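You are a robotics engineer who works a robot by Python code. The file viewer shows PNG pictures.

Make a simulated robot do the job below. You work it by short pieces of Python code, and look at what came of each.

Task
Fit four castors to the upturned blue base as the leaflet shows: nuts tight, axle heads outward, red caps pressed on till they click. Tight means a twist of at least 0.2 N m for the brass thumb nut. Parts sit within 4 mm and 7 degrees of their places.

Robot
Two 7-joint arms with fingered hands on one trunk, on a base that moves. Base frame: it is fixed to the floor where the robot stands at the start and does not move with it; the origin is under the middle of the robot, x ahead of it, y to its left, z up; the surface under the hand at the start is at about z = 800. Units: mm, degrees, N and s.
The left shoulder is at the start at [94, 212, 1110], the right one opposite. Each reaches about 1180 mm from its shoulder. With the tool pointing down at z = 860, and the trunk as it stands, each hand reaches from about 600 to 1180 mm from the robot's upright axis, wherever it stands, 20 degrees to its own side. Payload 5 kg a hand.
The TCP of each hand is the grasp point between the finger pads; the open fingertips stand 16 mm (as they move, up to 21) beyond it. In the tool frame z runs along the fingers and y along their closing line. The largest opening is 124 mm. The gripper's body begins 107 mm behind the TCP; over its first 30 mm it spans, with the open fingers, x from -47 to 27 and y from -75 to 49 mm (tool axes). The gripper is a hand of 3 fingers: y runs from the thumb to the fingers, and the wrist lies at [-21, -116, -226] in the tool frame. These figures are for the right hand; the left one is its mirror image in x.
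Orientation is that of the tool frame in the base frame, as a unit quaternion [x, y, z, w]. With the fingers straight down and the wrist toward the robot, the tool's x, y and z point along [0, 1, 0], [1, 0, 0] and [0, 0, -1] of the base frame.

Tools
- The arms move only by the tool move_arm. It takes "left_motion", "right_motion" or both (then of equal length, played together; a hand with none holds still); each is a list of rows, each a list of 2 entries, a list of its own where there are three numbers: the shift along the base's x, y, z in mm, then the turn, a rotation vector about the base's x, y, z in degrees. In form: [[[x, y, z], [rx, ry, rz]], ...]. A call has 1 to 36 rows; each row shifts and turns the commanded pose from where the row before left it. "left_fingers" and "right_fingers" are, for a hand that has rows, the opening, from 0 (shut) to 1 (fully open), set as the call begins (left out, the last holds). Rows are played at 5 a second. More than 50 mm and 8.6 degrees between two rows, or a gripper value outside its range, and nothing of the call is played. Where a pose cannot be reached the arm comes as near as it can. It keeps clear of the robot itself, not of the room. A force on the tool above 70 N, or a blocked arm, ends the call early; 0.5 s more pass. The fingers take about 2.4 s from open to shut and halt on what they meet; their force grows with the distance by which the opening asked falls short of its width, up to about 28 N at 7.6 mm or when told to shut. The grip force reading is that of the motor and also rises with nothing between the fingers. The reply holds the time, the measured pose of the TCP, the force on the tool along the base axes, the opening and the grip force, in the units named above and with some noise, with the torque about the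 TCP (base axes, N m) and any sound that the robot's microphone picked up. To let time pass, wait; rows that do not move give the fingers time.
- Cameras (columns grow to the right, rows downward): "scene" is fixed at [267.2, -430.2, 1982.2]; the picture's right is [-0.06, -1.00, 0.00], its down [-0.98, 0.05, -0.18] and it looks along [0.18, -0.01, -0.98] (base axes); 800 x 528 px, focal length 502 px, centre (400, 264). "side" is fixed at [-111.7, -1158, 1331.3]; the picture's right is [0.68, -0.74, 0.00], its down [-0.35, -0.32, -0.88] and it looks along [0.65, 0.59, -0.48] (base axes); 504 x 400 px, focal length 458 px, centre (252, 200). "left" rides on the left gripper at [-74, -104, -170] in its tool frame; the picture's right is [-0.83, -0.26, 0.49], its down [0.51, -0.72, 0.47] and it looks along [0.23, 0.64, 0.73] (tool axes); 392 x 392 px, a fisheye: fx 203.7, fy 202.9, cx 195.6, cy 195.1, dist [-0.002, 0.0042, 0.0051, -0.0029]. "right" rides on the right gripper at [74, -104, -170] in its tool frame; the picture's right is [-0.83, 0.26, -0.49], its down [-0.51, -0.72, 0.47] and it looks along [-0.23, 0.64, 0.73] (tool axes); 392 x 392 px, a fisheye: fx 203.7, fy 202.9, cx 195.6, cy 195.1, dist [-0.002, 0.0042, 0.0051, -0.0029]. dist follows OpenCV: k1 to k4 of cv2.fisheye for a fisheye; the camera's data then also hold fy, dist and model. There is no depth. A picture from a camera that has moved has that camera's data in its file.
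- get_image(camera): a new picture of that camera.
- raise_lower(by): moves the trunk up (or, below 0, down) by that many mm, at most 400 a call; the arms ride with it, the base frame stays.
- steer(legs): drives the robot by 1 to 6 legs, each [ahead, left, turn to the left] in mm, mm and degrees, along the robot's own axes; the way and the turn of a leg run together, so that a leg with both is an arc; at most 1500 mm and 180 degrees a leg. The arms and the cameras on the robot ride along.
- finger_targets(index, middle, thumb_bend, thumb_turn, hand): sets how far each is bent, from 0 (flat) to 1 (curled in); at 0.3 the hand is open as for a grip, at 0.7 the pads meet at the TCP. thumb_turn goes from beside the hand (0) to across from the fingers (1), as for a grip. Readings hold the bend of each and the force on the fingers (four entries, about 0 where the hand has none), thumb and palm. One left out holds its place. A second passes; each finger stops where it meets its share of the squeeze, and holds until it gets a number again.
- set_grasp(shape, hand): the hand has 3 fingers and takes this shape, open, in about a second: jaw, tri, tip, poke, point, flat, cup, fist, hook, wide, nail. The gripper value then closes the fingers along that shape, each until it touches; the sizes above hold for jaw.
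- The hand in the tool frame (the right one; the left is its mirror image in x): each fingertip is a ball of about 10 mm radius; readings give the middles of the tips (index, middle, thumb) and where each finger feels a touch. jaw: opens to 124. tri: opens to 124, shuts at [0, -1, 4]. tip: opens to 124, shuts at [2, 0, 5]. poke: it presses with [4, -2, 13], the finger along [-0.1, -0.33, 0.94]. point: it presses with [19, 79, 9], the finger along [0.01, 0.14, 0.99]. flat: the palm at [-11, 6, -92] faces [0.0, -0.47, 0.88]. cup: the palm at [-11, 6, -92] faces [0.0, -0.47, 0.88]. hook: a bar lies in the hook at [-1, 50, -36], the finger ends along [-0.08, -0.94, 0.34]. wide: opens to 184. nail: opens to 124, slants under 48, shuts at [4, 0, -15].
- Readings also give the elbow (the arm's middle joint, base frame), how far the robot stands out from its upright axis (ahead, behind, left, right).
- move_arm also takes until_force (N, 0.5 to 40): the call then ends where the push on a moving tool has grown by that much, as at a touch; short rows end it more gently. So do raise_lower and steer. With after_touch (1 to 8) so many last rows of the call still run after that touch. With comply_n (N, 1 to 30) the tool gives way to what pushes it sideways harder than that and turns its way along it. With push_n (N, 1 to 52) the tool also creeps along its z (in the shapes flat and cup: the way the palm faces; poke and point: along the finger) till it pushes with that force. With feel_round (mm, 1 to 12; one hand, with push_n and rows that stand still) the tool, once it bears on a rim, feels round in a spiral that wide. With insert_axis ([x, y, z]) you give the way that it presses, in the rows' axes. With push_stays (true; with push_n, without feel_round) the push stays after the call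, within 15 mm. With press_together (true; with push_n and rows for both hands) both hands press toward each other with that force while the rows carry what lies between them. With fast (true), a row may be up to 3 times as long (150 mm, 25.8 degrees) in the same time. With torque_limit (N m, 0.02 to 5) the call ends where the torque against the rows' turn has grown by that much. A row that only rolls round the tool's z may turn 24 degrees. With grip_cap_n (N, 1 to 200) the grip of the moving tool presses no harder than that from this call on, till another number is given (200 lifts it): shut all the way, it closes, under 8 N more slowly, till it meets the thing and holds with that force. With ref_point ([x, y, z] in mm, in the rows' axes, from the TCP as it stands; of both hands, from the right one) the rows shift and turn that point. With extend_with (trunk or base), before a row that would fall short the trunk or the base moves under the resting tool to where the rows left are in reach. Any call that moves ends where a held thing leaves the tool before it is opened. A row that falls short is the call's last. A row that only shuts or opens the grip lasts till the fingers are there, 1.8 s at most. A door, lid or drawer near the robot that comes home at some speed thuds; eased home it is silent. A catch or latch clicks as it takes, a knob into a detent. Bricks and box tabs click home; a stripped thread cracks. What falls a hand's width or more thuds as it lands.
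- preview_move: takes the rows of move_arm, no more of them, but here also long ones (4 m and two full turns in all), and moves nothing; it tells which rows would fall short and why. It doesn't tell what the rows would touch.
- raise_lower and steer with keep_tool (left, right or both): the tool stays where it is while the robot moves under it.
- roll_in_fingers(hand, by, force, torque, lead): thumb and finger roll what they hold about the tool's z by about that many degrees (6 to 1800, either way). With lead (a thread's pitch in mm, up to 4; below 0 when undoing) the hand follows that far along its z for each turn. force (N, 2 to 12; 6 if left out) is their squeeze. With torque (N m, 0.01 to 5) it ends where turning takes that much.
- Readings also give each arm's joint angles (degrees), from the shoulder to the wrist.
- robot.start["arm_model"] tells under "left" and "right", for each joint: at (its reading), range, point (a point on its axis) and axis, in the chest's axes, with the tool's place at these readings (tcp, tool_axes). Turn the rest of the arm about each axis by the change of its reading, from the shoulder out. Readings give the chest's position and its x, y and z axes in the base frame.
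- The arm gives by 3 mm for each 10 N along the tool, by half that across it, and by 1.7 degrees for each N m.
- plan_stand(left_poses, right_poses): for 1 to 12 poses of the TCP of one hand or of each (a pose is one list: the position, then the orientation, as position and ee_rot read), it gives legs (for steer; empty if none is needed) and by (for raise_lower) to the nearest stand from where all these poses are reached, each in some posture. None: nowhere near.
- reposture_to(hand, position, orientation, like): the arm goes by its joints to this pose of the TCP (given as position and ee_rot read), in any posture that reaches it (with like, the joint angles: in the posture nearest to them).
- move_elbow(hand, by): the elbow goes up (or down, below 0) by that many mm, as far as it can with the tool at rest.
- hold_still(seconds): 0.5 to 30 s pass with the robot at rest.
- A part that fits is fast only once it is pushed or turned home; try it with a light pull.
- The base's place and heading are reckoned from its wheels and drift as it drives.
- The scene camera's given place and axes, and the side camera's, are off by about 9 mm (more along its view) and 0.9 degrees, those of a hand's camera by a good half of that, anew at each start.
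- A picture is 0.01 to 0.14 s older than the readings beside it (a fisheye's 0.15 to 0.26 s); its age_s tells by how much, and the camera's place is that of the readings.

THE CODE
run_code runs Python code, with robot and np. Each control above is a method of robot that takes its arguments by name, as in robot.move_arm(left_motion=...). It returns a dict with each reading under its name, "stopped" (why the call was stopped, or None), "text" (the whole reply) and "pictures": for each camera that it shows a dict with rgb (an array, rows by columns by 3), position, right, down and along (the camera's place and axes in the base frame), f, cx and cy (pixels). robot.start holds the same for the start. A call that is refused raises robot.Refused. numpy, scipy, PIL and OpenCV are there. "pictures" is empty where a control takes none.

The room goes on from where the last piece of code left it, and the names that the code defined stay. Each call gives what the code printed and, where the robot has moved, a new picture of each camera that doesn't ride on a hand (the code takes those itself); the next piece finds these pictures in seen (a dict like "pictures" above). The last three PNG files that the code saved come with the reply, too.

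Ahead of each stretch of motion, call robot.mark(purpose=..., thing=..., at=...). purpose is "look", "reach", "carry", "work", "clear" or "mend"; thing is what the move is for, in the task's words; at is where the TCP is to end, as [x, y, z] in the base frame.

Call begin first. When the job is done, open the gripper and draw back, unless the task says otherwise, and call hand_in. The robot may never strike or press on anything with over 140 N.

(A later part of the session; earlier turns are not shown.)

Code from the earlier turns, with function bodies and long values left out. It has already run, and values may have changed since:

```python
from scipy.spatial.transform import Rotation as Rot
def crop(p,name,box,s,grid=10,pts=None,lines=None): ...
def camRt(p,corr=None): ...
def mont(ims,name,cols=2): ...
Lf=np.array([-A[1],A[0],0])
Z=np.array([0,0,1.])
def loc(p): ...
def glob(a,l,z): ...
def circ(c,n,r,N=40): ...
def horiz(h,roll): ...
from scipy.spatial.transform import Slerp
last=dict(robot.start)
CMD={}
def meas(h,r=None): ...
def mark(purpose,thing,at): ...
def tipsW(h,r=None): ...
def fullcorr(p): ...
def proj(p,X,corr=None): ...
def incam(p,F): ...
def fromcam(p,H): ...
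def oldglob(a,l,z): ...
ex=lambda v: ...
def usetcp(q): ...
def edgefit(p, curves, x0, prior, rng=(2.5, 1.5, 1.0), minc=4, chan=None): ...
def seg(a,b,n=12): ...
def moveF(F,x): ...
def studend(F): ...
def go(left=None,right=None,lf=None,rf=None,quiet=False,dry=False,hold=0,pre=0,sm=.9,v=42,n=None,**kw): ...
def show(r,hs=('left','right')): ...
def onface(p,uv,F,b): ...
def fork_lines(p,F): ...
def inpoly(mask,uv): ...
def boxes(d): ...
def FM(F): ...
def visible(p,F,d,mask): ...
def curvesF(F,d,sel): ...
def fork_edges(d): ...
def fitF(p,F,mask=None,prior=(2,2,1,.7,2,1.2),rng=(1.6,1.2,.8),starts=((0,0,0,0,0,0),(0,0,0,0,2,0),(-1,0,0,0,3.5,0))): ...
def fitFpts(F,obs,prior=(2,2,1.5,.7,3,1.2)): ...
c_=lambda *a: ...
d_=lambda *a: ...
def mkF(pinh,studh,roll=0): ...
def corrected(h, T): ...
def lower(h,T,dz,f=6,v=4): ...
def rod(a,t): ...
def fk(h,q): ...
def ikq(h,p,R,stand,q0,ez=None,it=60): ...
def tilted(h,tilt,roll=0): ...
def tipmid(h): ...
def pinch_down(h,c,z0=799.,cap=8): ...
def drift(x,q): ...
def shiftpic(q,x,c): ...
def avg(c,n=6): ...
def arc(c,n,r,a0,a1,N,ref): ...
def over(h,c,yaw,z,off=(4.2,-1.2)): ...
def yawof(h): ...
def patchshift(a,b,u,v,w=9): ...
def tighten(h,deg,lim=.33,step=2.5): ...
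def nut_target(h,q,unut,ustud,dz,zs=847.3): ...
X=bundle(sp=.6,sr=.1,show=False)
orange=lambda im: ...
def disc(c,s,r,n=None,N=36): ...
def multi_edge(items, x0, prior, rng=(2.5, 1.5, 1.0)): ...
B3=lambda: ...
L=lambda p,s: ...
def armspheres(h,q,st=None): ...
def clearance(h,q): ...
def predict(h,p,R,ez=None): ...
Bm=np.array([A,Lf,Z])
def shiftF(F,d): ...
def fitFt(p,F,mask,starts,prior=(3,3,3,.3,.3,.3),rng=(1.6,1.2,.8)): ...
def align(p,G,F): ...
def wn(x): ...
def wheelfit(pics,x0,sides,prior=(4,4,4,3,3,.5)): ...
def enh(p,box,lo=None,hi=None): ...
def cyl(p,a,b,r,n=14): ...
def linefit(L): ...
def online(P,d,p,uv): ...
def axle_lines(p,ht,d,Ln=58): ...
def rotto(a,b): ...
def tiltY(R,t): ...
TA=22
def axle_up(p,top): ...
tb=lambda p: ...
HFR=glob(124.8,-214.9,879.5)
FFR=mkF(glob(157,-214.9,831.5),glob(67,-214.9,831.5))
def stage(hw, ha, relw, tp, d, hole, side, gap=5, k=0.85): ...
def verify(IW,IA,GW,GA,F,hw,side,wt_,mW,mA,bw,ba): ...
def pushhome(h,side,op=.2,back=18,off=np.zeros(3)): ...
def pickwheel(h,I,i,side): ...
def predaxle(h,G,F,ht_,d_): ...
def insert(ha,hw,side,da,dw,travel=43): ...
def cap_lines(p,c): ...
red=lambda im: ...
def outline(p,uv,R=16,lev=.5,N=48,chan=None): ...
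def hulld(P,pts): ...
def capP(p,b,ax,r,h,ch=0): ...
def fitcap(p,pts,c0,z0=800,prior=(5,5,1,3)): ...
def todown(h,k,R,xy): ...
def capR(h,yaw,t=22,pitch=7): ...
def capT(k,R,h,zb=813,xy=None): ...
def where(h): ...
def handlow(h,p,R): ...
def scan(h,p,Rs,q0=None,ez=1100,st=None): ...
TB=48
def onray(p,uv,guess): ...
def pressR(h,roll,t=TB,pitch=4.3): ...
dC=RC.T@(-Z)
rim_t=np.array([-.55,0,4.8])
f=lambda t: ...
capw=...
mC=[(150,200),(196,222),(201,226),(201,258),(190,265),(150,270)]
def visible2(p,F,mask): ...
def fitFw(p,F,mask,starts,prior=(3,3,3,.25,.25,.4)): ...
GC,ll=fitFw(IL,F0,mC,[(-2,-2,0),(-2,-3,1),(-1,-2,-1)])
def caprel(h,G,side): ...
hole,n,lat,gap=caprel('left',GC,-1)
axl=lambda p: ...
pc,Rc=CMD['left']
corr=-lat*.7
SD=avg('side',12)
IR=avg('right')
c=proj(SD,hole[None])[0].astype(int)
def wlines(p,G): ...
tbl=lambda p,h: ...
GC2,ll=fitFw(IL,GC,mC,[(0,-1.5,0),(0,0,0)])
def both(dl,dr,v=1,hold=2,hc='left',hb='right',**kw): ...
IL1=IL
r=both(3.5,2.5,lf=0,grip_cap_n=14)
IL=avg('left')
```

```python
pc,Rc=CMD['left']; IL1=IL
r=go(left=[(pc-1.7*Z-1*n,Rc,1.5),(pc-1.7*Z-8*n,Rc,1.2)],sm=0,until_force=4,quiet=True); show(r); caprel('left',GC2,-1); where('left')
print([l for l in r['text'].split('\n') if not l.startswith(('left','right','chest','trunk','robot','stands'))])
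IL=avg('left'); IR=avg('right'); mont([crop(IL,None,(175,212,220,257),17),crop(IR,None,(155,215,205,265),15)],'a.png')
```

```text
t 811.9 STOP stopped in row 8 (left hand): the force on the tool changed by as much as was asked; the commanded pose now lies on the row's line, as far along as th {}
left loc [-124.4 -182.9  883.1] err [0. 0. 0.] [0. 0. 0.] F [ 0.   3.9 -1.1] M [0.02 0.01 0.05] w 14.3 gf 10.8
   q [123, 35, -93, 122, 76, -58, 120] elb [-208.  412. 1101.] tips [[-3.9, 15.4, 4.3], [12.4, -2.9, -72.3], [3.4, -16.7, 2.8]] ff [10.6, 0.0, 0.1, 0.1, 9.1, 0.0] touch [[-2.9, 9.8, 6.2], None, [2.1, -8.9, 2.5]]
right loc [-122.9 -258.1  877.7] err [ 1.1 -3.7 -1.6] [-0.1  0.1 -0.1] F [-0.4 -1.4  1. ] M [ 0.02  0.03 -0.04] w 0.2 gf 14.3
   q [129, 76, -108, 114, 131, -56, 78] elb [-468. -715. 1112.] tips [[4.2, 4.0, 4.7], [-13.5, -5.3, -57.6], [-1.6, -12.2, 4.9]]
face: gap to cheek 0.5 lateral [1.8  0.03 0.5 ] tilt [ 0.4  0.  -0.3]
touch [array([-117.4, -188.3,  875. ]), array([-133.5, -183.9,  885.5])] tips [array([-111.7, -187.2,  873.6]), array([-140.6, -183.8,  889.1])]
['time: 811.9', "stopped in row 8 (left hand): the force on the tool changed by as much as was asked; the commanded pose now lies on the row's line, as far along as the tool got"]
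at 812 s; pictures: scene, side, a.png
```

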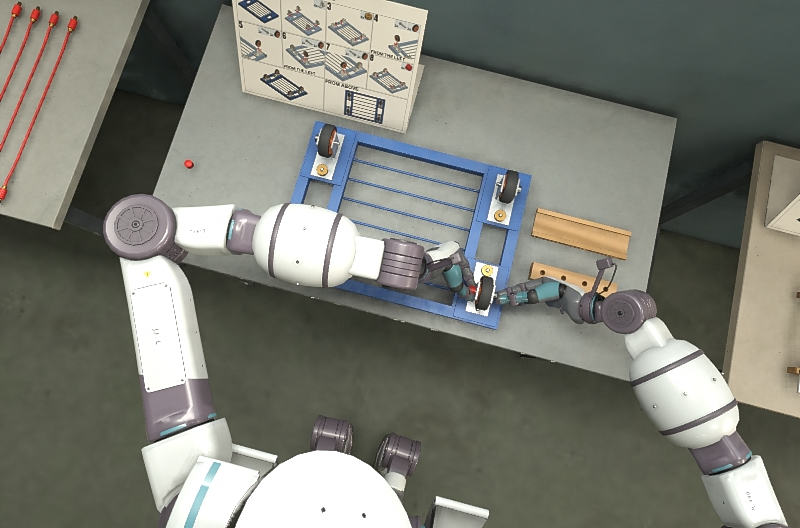

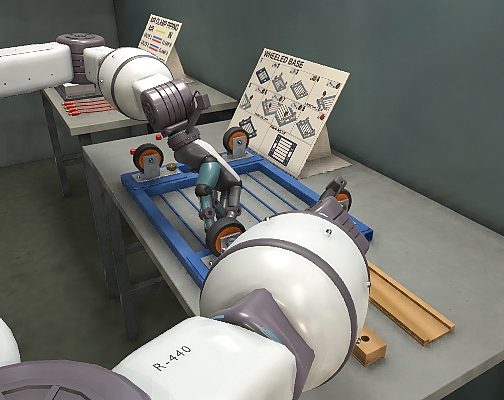

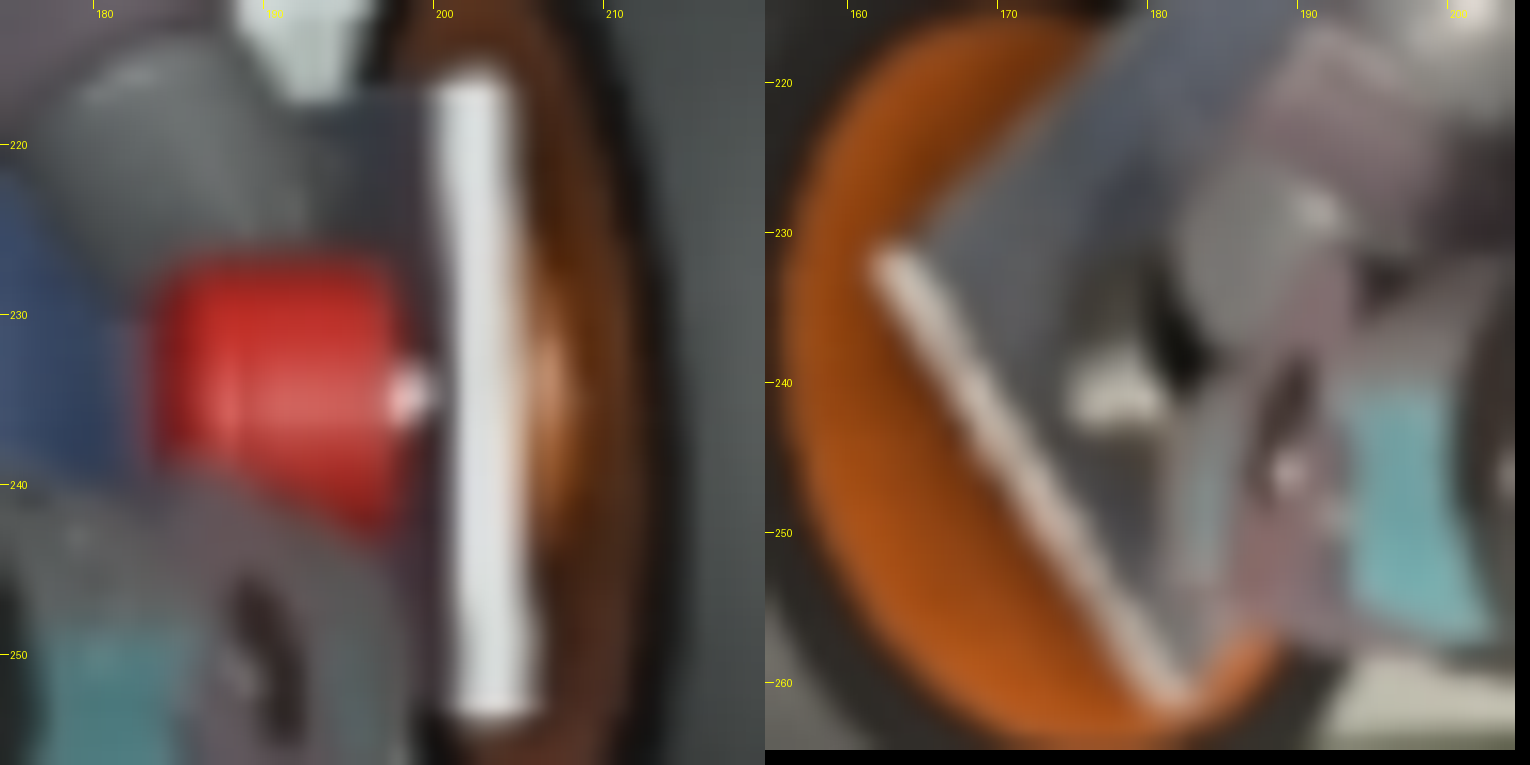

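```python
pc,Rc=CMD['left']; pc=pc+Bm.T@np.array([-1.0,0,-1.7])
go(left=[(pc+1.5*n,Rc,1.5),(pc+13.5*n,Rc,6)],pre=1,sm=0,quiet=True,lf=.2)
r=go(left=[CMD['left']],hold=2,sm=0,lf=0,grip_cap_n=25)
IL1=avg('left')
pc,Rc=CMD['left']; r=go(left=[(pc-12*n,Rc,1.5)],sm=0,until_force=3,quiet=True); show(r); where('left')
IL=avg('left'); mont([crop(IL1,None,(175,212,225,257),15),crop(IL,None,(175,212,225,257),15)],'a.png')
```

```text
t 816.8  {}
left loc [-125.6 -169.4  879.5] err [-0.  -0.  -1.8] [0. 0. 0.] F [0.4 0.7 0. ] M [0.03 0.01 0.05] w 0.0 gf 8.1
   q [123, 37, -92, 123, 76, -58, 119] elb [-217.  426. 1098.] tips [[-3.5, 6.3, 5.0], [12.4, -5.2, -63.4], [-0.6, -10.1, 3.5]]
t 818.8 STOP stopped in row 5 (left hand): the force on the tool changed by as much as was asked; the commanded pose now lies on the row's line, as far along as th {'heard': 'snap'}
left loc [-125.1 -171.9  880. ] err [0. 0. 0.] [0. 0. 0.] F [ 0.   2.8 -0.9] M [-0.    0.01  0.04] w 0.0 gf 24.1
   q [123, 37, -92, 123, 76, -58, 119] elb [-216.  421. 1093.] tips [[-3.9, 5.2, 4.8], [12.1, -5.5, -59.2], [1.7, -11.7, 4.3]]
right loc [-122.9 -258.8  877.2] err [ 1.  -4.5 -2.1] [-0.   0.1  0.1] F [-0.8 -0.8 -0.1] M [-0.02  0.02 -0.02] w 0.2 gf 13.2
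   q [129, 76, -108, 114, 131, -56, 78] elb [-468. -715. 1112.] tips [[4.2, 4.0, 4.7], [-13.5, -5.3, -57.6], [-1.6, -12.2, 4.9]]
touch [] tips [array([-120.9, -177.5,  876. ]), array([-137. , -174.6,  883.1])]
at 819 s; pictures: scene, side, a.png
```

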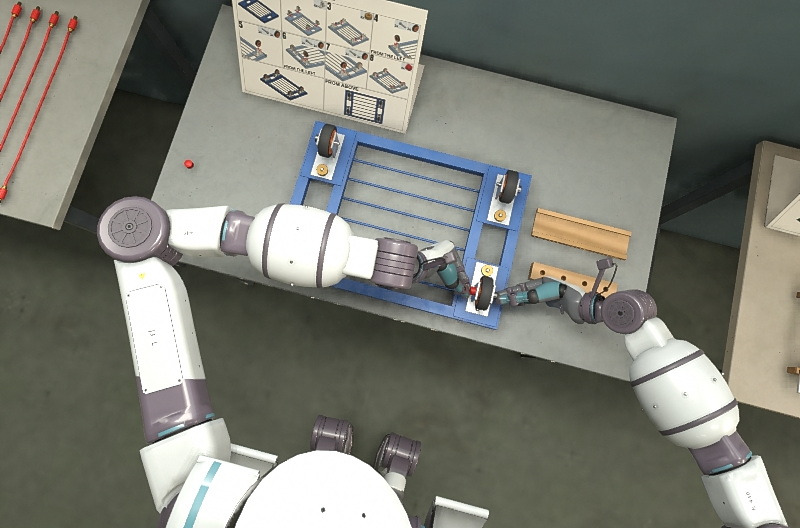

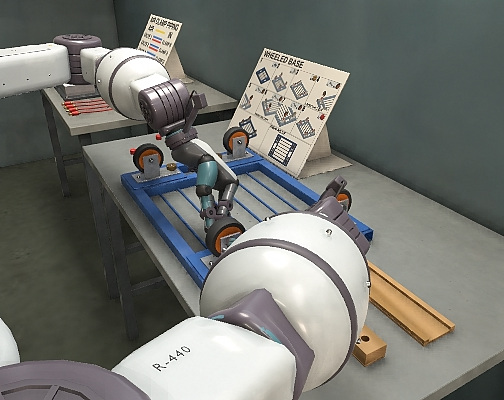

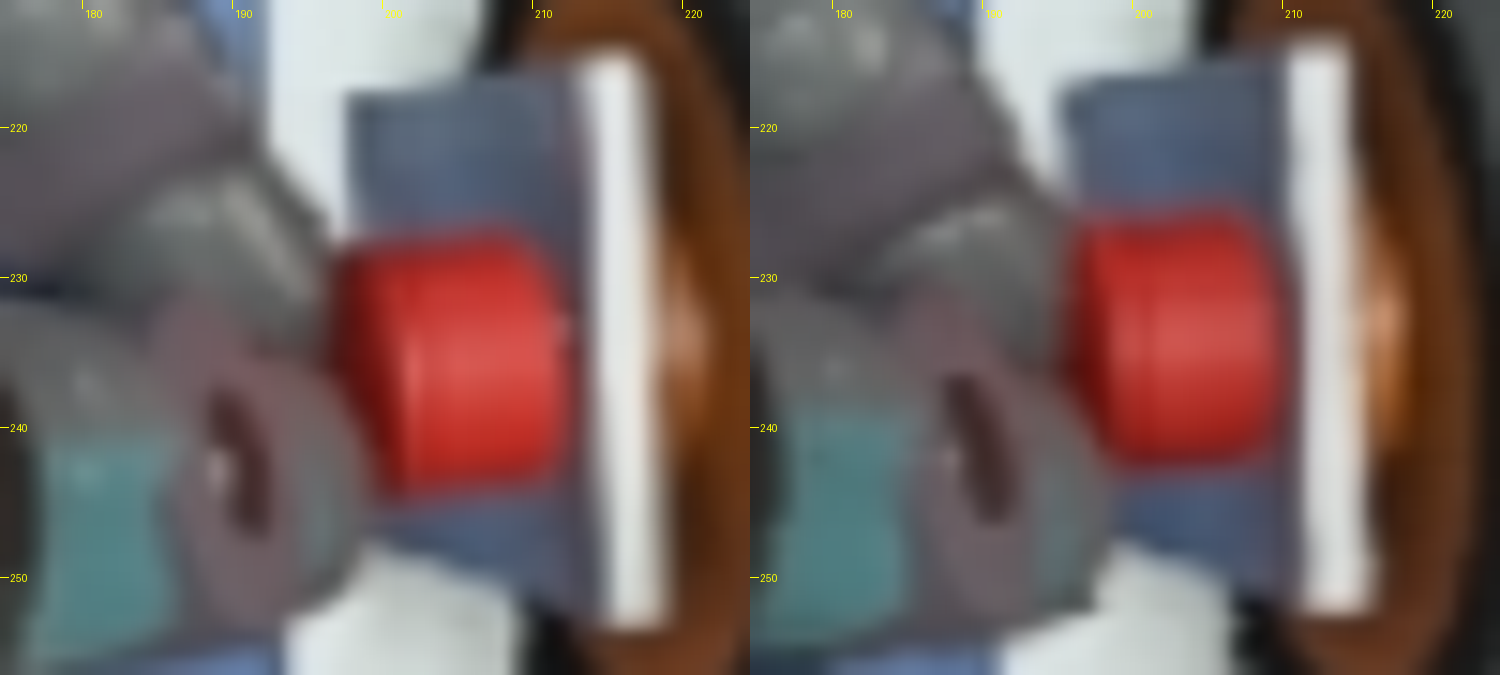

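```python
def pullcheck(h,adv=10.5):
    pc,Rc=CMD[h]; k=h[0]+'f'
    go(**{h:[(pc+1*n,Rc,1)],k:.2},hold=1,sm=0,quiet=True)
    go(**{h:[(pc-adv*n,Rc,2.5)]},sm=0,until_force=2.5,quiet=True)
    pc,Rc=CMD[h]
    r=go(**{h:[(pc-.5*n,Rc,1)],k:0},hold=3,sm=0,grip_cap_n=12); I1=avg(h); p0=meas(h)[0]; pc,Rc=CMD[h]
    r=go(**{h:[(pc+6*n,Rc,1)]},sm=0,until_force=3.5); print('drawn back',(meas(h)[0]-p0)@n); I2=avg(h)
    b=(175,212,220,257) if h=='left' else (160,212,205,257)
    mont([crop(I1,None,b,17),crop(I2,None,b,17)],'a.png'); return r
mark('work','light pull on near-right cap',meas('left')[0]-8*n)
r=pullcheck('left')
```

```text
t 822.9  {}
left loc [-126.2 -183.6  880. ] err [-1.2 -0.7 -0. ] [ 0.1 -0.  -0. ] F [ 0.2  2.6 -0.1] M [ 0.11 -0.02  0.03] w 15.0 gf 12.4
   q [123, 35, -92, 122, 76, -58, 120] elb [-207.  413. 1096.] tips [[-1.2, 16.6, 4.9], [13.2, -5.6, -67.6], [0.1, -18.4, 2.6]] ff [12.3, 0.1, 0.1, 0.1, 9.4, 0.1] touch [[-2.8, 10.6, 6.7], None, [0.1, -9.3, 2.9]]
t 825.0 STOP stopped in row 5 (left hand): the force on the tool changed by as much as was asked; the commanded pose now lies on the row's line, as far along as th {}
left loc [-126.4 -181.4  878.6] err [0. 0. 0.] [0. 0. 0.] F [-0.8 -2.1 -0.3] M [-0.03 -0.01  0.03] w 16.8 gf 9.9
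   q [122, 36, -92, 122, 76, -58, 120] elb [-209.  415. 1094.] tips [[-1.2, 16.6, 4.9], [12.1, -2.9, -71.5], [0.1, -18.4, 2.6]] ff [8.0, 0.1, 0.1, 0.0, 7.4, 0.1] touch [[-1.5, 9.6, 4.1], None, [-0.8, -8.3, 2.5]]
drawn back 2.160124623382562
at 826 s; pictures: scene, side, a.png
```

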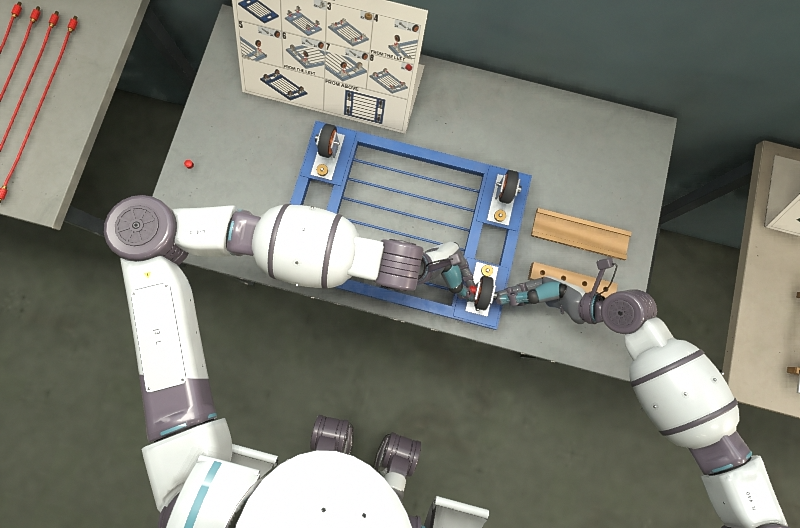

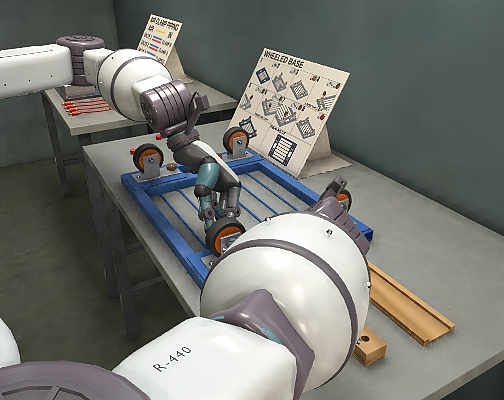

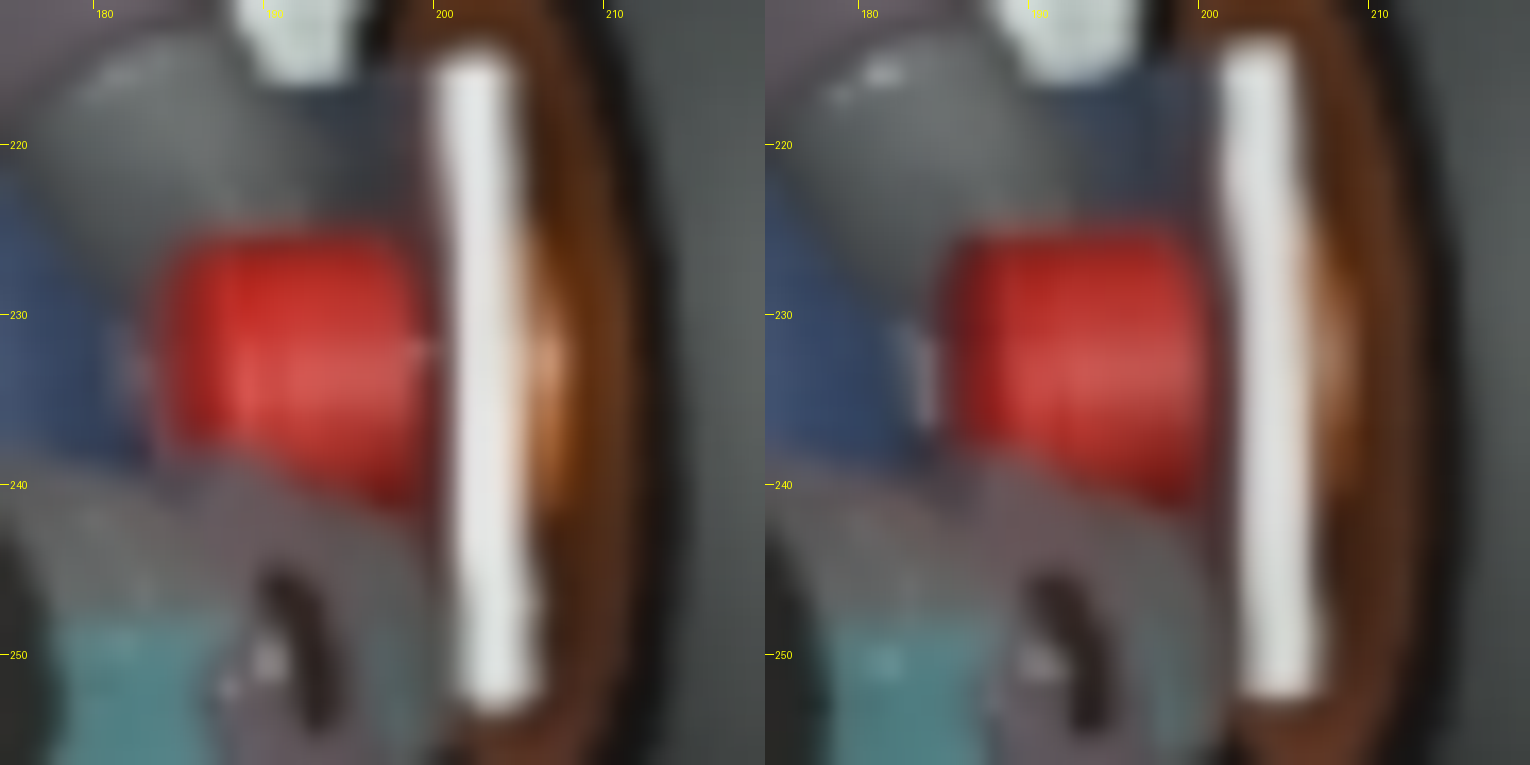

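```python
mark('clear','near-right cap',glob(-126,-155,885))
pc,Rc=CMD['left']; pb,Rb=meas('right'); CMD['right']=(pb,Rb)
go(left=[(pc+.3*n,Rc,.3),(pc+22*n+4*Z,Rc,11)],right=[(pb-22*Lf+3*Z,Rb,8)],lf=.2,pre=1,sm=0,quiet=True)
RC=capR('left',15,TB,4.3); TC=capT('A',RC,'left',811.5); RB=tiltY(horiz('right',62),-TA)
mark('reach','red cap',TC)
S_=Slerp([0,1],Rot.from_matrix([Rc,RC])); f=lambda t:S_(t).as_matrix()
L_=[(glob(-110,-100,950),Rc,30),(glob(-30,330,975),f(.7)),(TC+90*Z-8*Lf,RC),(TC+22*Z,RC,20)]
R_=[(glob(-100,-290,888),Rb,8),(glob(110,-288,882),RB,14),(glob(126.5,-268,878.5),RB,6)]
if go(left=L_,right=R_,dry=True):
    r=go(left=L_,right=R_,hold=2)
    IL=avg('left'); IR=avg('right'); cA=X['capA'].copy(); cA[2]=800
    crop(IL,'a.png',(165,205,245,270),12,lines=[proj(IL,circ(cA+z*Z,Z,9)) for z in(0,11.6)])
    crop(IR,'b.png',(130,190,230,290),9,lines=fork_lines(IR,FFR))
    SS=avg('scene'); crop(SS,'c.png',(450,260,520,325),14)
```

```text
25 rows; ['every row is in reach']
t 834.4  {}
left loc [ 10.1 536.9 839.1] err [0.6 0.8 2.4] [ 0.3  0.1 -0.3] F [ 0.  -0.3  0.2] M [ 0.   -0.01  0.  ] w 26.9 gf 0.1
   q [137, 69, -119, 110, 28, -88, 52] elb [-416.  597. 1137.] tips [[-1.5, 22.6, 5.5], [12.7, -3.5, -56.4], [0.8, -24.4, 2.3]]
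right loc [ 126.3 -267.7  879.4] err [-0.2  0.3  0.9] [ 0.1  0.1 -0.1] F [-0.  0. -0.] M [ 0.01 -0.03  0.03] w 0.2 gf 14.1
   q [124, 51, -102, 73, 142, -66, 61] elb [-288. -605. 1099.] tips [[4.2, 4.0, 4.7], [-13.5, -5.3, -57.6], [-1.6, -12.2, 4.9]]
at 836 s; pictures: scene, side, a.png, b.png, c.png
```

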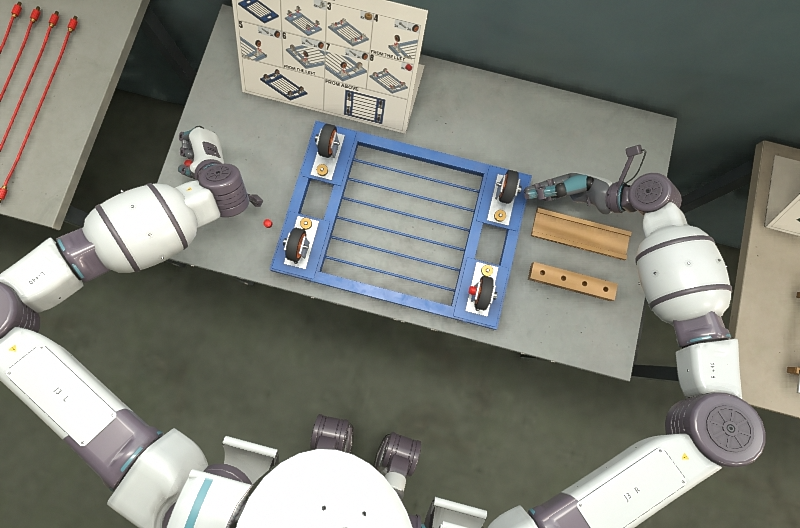

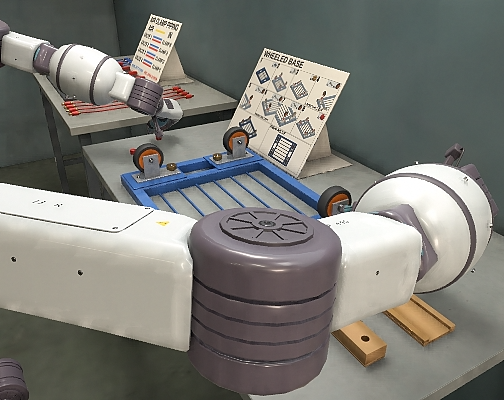

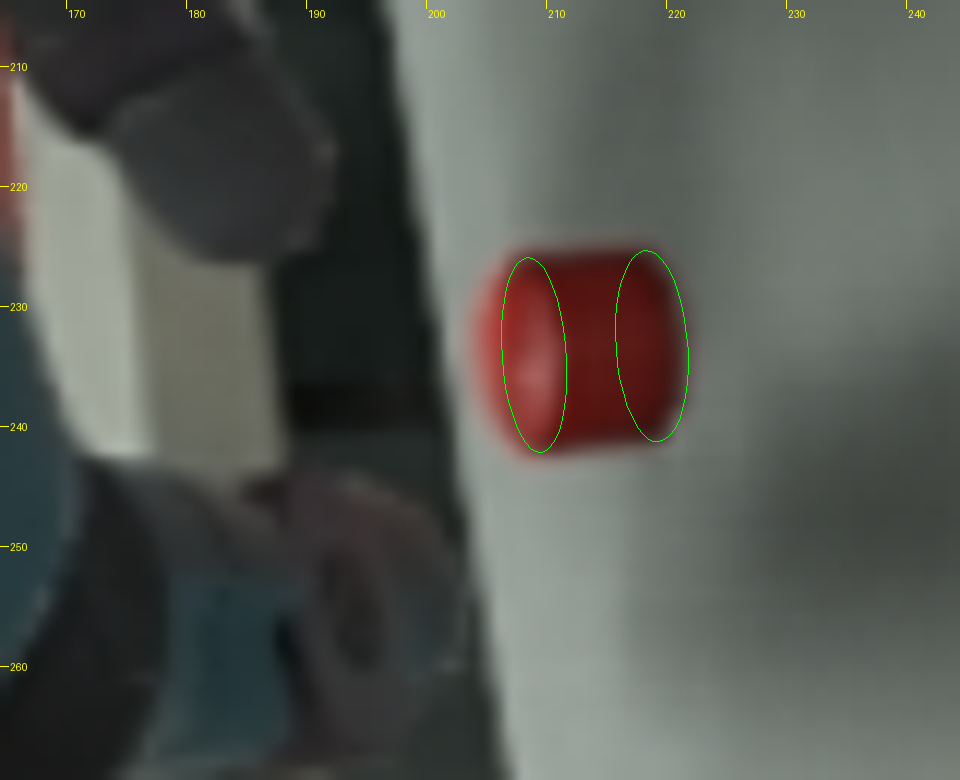

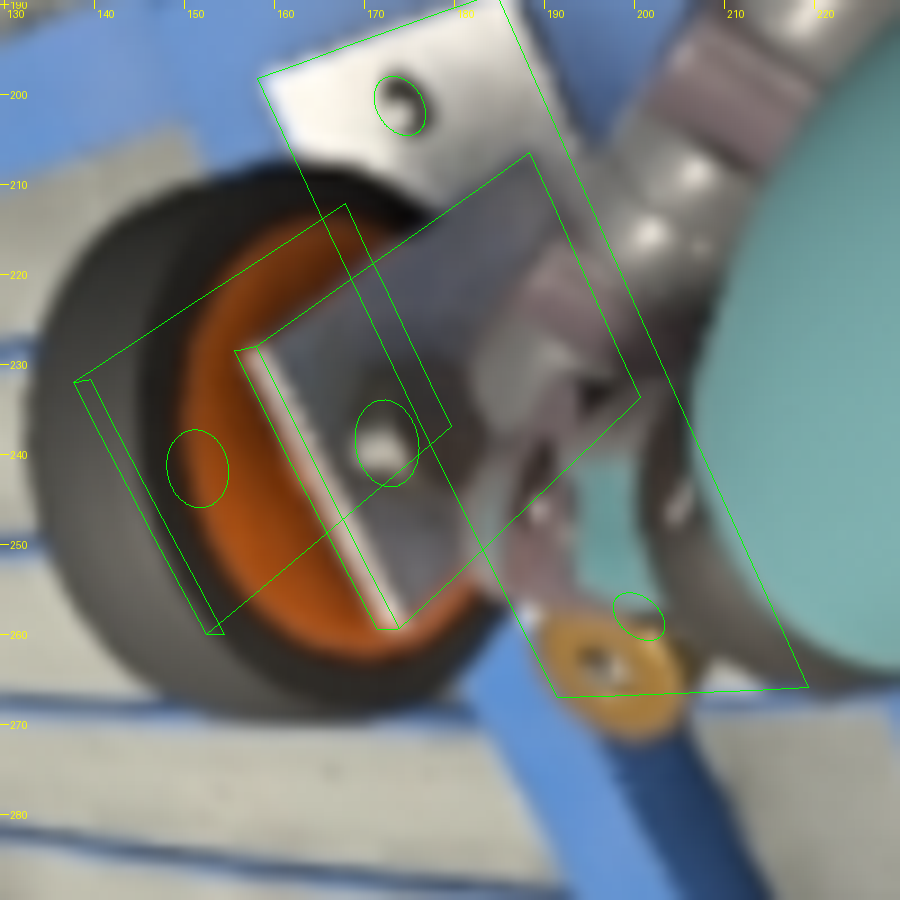

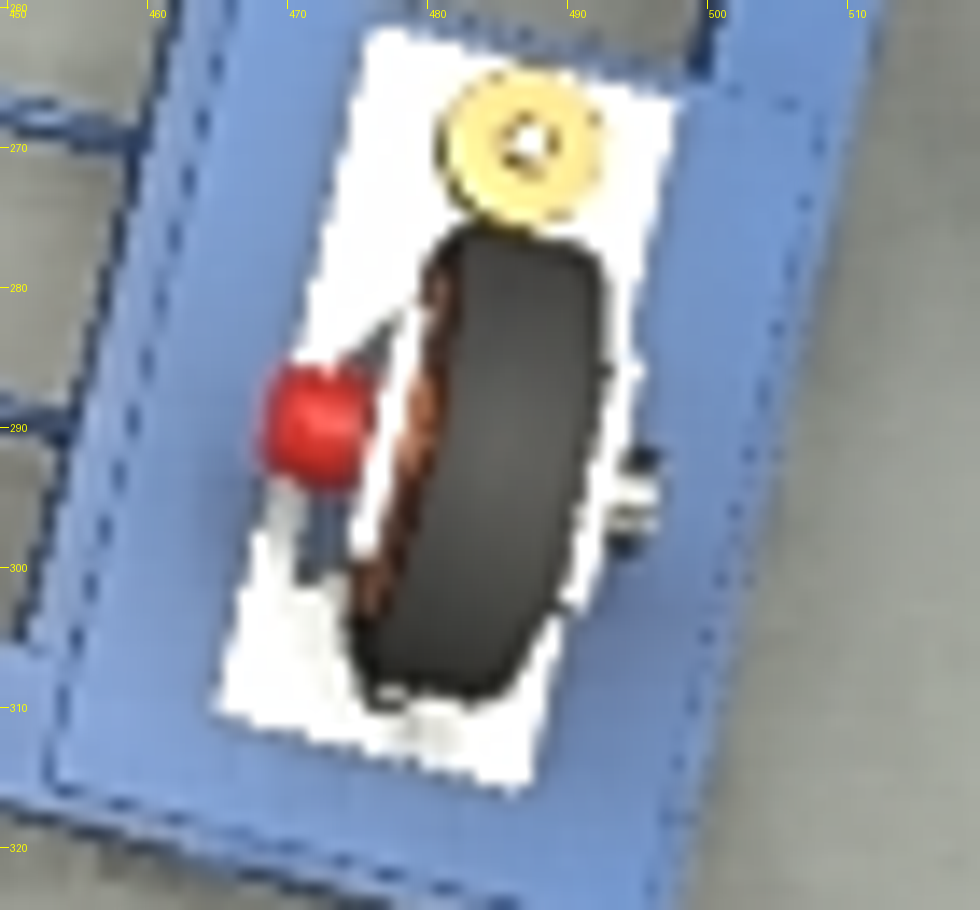

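```python
pb,Rb=CMD['right']
mark('work','back the far-right axle head',pb+11*Lf)
r=go(right=[(pb+16*Lf,Rb,2.5)],sm=0,until_force=5)
g,zc=onray(IL,(213.7,233.5),cA); print(loc(g),zc)
capxy=g; RC=capR('left',15,TB,4.8); T=capT('A',RC,'left',811.5,capxy); e=meas('left')[0]-CMD['left'][0]; cp=T-.7*e
mark('reach','red cap',T)
r=go(left=[(cp+8*Z,RC,6)],sm=0,quiet=True)
r=go(left=[(cp-5*Z,RC,2)],sm=0,until_force=3); where('left')
IL=avg('left'); crop(IL,'a.png',(165,205,225,265),14,lines=[proj(IL,circ(capxy+z*Z,Z,9)) for z in(0,11.6)])
```

```text
t 838.5 STOP stopped in row 7 (right hand): the force on the tool changed by as much as was asked; the commanded pose now lies on the row's line, as far along as t {}
right loc [ 126.8 -257.3  879.1] err [0. 0. 0.] [0. 0. 0.] F [ 1.7 -3.3 -1.5] M [-0.05  0.03 -0.03] w 0.2 gf 9.3
   q [124, 50, -102, 73, 142, -64, 61] elb [-285. -605. 1102.] tips [[5.7, 2.4, 3.6], [-13.8, -4.3, -67.3], [-2.3, -9.8, 4.6]]
[  8.56 537.76 800.  ] 805.9726022818817
t 841.5 STOP stopped in row 6 (left hand): the force on the tool changed by as much as was asked; the commanded pose now lies on the row's line, as far along as th {}
left loc [ 10.  533.4 817.3] err [0. 0. 0.] [0. 0. 0.] F [-0.3  0.1  3. ] M [ 0.02  0.08 -0.01] w 24.9 gf 0.1
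   q [134, 68, -119, 109, 26, -87, 54] elb [-410.  597. 1129.] tips [[-1.5, 22.6, 5.5], [12.7, -3.5, -56.4], [1.1, -22.3, 4.4]] ff [0.1, 0.1, 0.1, 0.0, 2.8, 0.0] touch [None, None, [-3.8, -27.9, 17.0]]
touch [array([-18.3, 536.5, 800.9])] tips [array([ 31.4, 542.2, 814.4]), array([-12.3, 531.7, 813.3])]
at 842 s; pictures: scene, side, a.png
```

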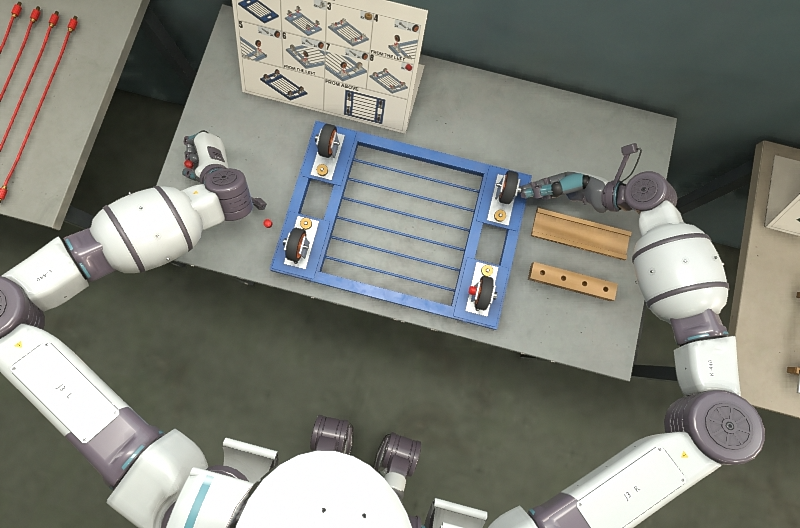

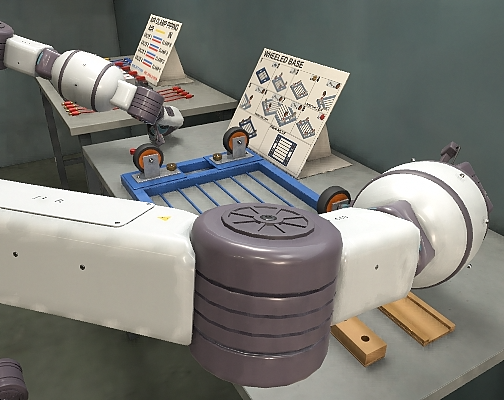

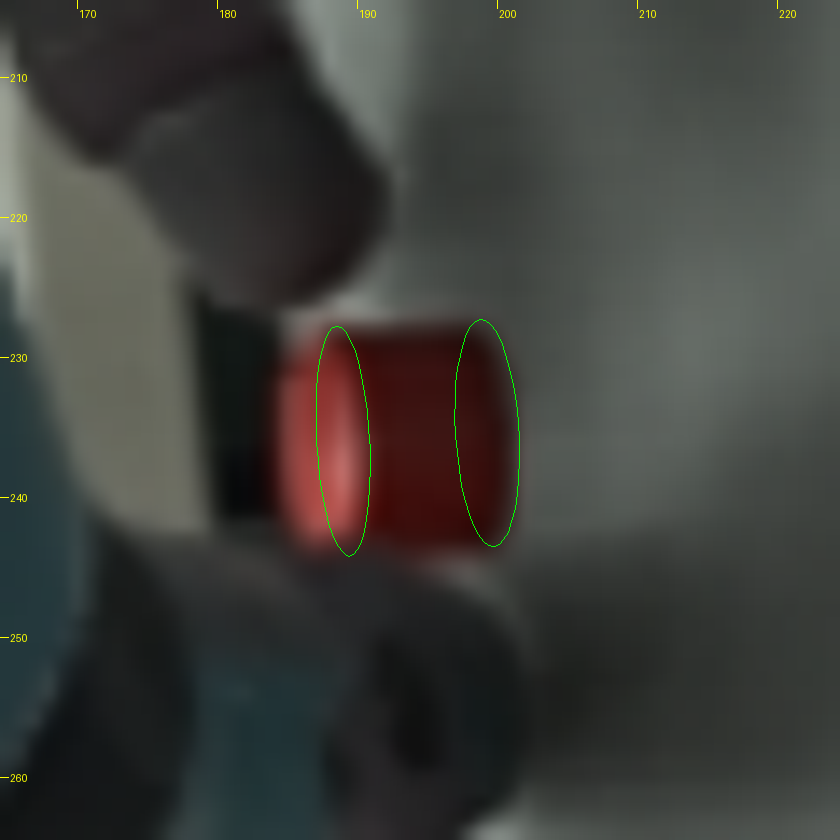

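```python
def shutlift(h,R,dz=3.3):
    pc,Rc=CMD[h]
    r=go(**{h:[(pc-dz*Z,R,2)],h[0]+'f':0},hold=4,sm=0,grip_cap_n=14); where(h)
    I1=avg(h); pc,Rc=CMD[h]
    r=go(**{h:[(pc+14*Z,Rc,4)]},hold=1,sm=0); where(h)
    I=avg(h); b=(170,210,215,260) if h=='left' else (165,210,210,260)
    P,Rm=meas(h); d=Rm@dC; c=P+Rm@rim_t
    mont([crop(I1,None,b,16),crop(I,None,b,16,lines=[proj(I,circ(c+z*d,d,9)) for z in(0,11.8)])],'a.png'); return r,I
RC=capR('left',15,TB,4.5); dC=RC.T@(-Z)
r,IL=shutlift('left',RC)
```

```text
t 845.9  {}
left loc [  9.8 534.6 813.8] err [-0.2  1.2 -0.2] [-0.  -0.3  0.2] F [-0.6 -0.1  3.7] M [-0.01 -0.01  0.01] w 13.7 gf 14.5
   q [134, 68, -119, 109, 26, -87, 55] elb [-409.  595. 1128.] tips [[-1.6, 17.0, 4.4], [12.9, -3.0, -68.0], [2.6, -16.6, 3.4]] ff [13.8, 0.0, 0.0, 0.0, 14.0, 0.0] touch [[-1.6, 10.9, 5.7], None, [2.0, -9.0, 5.0]]
touch [array([ 19.9, 540.6, 809.7]), array([ -0. , 537.2, 811.2])] tips [array([ 25.9, 541.2, 811.1]), array([ -7.2, 534.4, 812.1])]
t 847.5  {}
left loc [  8.9 533.6 824.8] err [-1.1  0.2 -3.2] [-0.1 -0.3  0.3] F [ 0.4 -0.4 -0.2] M [-0.01 -0.03  0.03] w 14.1 gf 6.0
   q [135, 68, -118, 110, 27, -88, 53] elb [-414.  597. 1133.] tips [[-2.6, 17.8, 4.1], [12.9, -3.2, -70.7], [0.0, -17.4, 2.8]] ff [6.2, 0.0, 0.1, 0.1, 6.3, 0.1] touch [[-0.8, 9.6, 6.3], None, [0.8, -8.8, 4.6]]
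touch [array([ 17.4, 540.2, 820.8]), array([ -0.4, 535.1, 821.6])] tips [array([ 26. , 539.6, 821.6]), array([ -8.2, 531. , 821.5])]
at 848 s; pictures: scene, side, a.png
```

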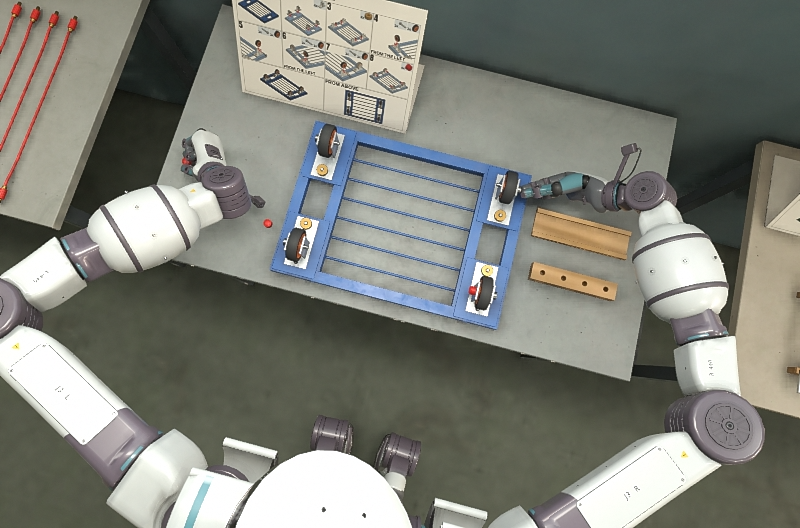

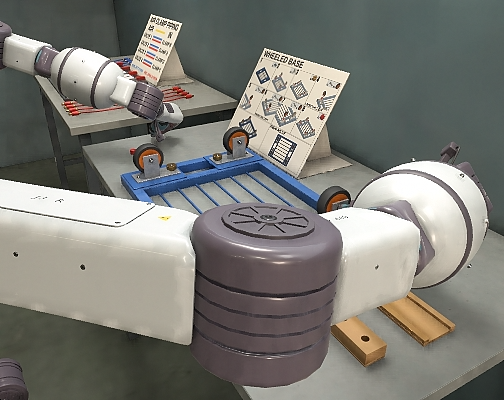

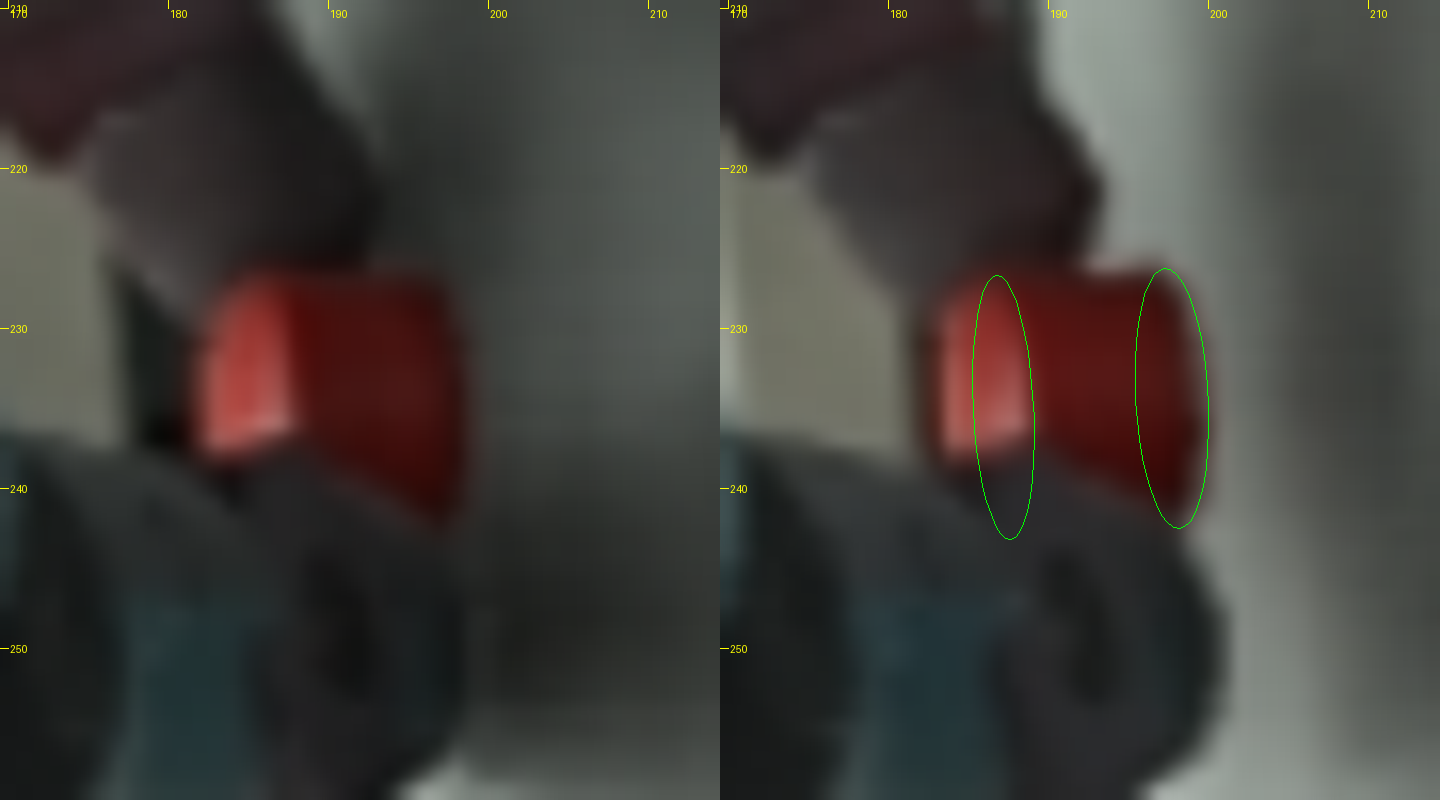

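```python
RP=pressR('left',35,TB,4.5); face_t=rim_t+11.8*dC
TP=HFR+Bm.T@np.array([-1,19.1+9+5,-.3])-RP@face_t; print(loc(TP))
mark('carry','red cap to the far-right axle',TP)
pc,Rc=CMD['left']; S_=Slerp([0,1],Rot.from_matrix([Rc,RP])); f=lambda t:S_(t).as_matrix()
L_=[(pc+40*Z,Rc,20),(glob(10,480,965),f(.2),35),(glob(60,130,975),f(.7)),(glob(120,-120,915),RP),(TP+10*Lf+3*Z,RP,20),(TP,RP,8)]
if go(left=L_,dry=True):
    r=go(left=L_,hold=2)
    IL=avg('left')
    GC,ll=fitFw(IL,FFR,mC,[(-1,-2,0),(0,-1,0),(-2,-3,1)])
    hole,n,lat,gap=caprel('left',GC,-1)
    crop(IL,'a.png',(170,190,255,300),9,lines=ll+axl(IL)+capw('left',IL))
```

```text
[ 125.4  -166.39  881.98]
26 rows; ['every row is in reach']
t 854.0  {}
left loc [ 124.3 -165.6  880.4] err [-1.1  0.8 -1.6] [-0.1  0.1 -0. ] F [ 0.2 -0.2  0.2] M [-0.   -0.05  0.  ] w 13.1 gf 6.2
   q [122, 25, -89, 81, 96, -58, 82] elb [-168.  335. 1088.] tips [[-1.6, 16.7, 4.8], [12.9, -3.2, -70.7], [1.6, -17.1, 3.8]] ff [5.9, 0.0, 0.0, 0.0, 5.8, 0.0] touch [[-1.2, 10.2, 6.2], None, [1.0, -9.6, 5.4]]
   (-1, -2, 0) [0.65 0.47 2.22 0.38 0.02 0.22] (171, 189, 0.21) hole [ 123.3 -217.3  881.7]
   (0, -1, 0) [1.65 1.47 2.2  0.38 0.02 0.22] (171, 189, 0.2) hole [ 123.3 -217.3  881.7]
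   (-2, -3, 1) [-0.37 -0.47  1.16  0.43  0.02  0.25] (186, 202, 0.2) hole [ 123.4 -217.3  881.7]
face: gap to cheek 17.2 lateral [-0.55 -0.03 -3.73] tilt [-0.3 -0.  -0.3]
at 855 s; pictures: scene, side, a.png
```

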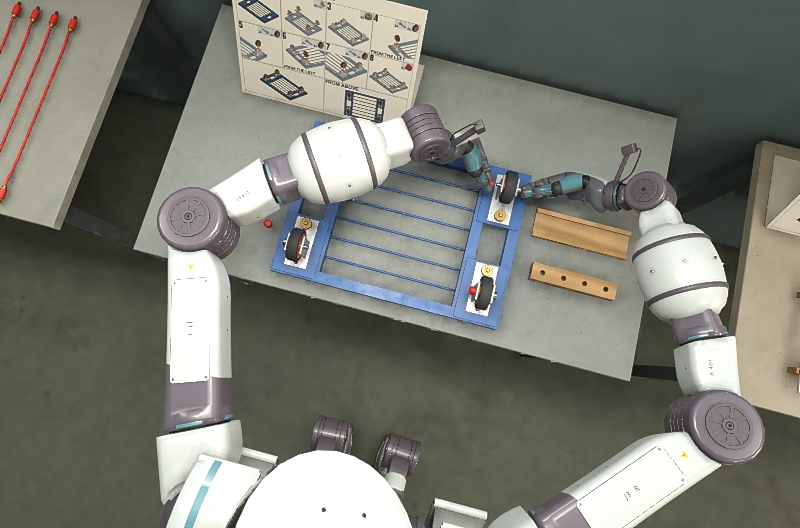

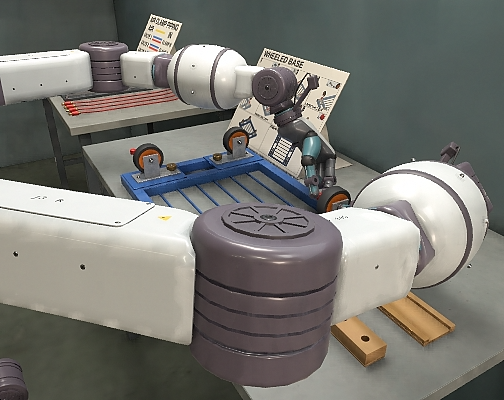

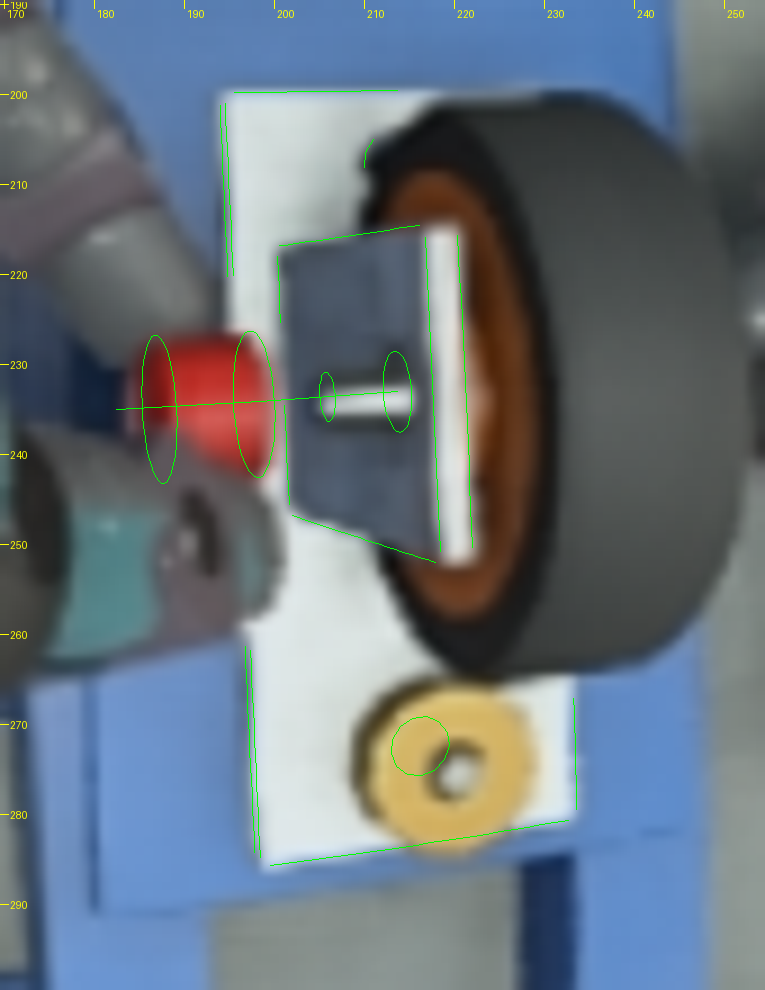

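```python
ILfr=IL
mark('work','press red cap on far-right axle',meas('left')[0]-17*n+3*Z)
pc,Rc=CMD['left']; corr=Bm.T@np.array([0,0,2.8])
r=go(left=[(pc+corr-4*n,Rc,2.5),(pc+corr-21*n,Rc,2)],sm=0,until_force=3.5,quiet=True); show(r); caprel('left',GC,-1); where('left')
IL=avg('left'); crop(IL,'a.png',(175,212,220,257),18)
```

```text
t 857.4 STOP stopped in row 11 (left hand): the force on the tool changed by as much as was asked; the commanded pose now lies on the row's line, as far along as t {'heard': 'snap'}
left loc [ 126.7 -182.3  882.9] err [0. 0. 0.] [0. 0. 0.] F [ 0.7 -0.6  0.4] M [-0.01 -0.01  0.03] w 15.4 gf 9.9
   q [122, 24, -89, 80, 95, -59, 83] elb [-164.  325. 1089.] tips [[-3.3, 16.6, 5.1], [12.9, -3.2, -70.7], [1.3, -16.7, 3.4]] ff [9.9, 0.0, 0.1, 0.0, 9.0, 0.0] touch [[-1.5, 9.7, 4.8], None, [1.4, -8.9, 4.5]]
right loc [ 127.1 -259.6  878.3] err [ 0.3 -2.3 -0.8] [0. 0. 0.] F [ 0.2 -0.3 -0.5] M [ 0.03 -0.02  0.03] w 0.2 gf 8.0
   q [124, 50, -102, 73, 142, -65, 61] elb [-286. -605. 1098.] tips [[4.0, 3.8, 5.1], [-13.5, -5.6, -62.0], [-3.2, -10.2, 3.9]]
face: gap to cheek 0.6 lateral [ 1.87 -0.   -1.34] tilt [-0.1 -0.  -0.2]
touch [array([ 133.5, -185.8,  875.1]), array([ 117.1, -184.9,  884.4])] tips [array([ 139.7, -186.8,  871.8]), array([ 111.2, -184.9,  889.6])]
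at 858 s; pictures: scene, side, a.png
```

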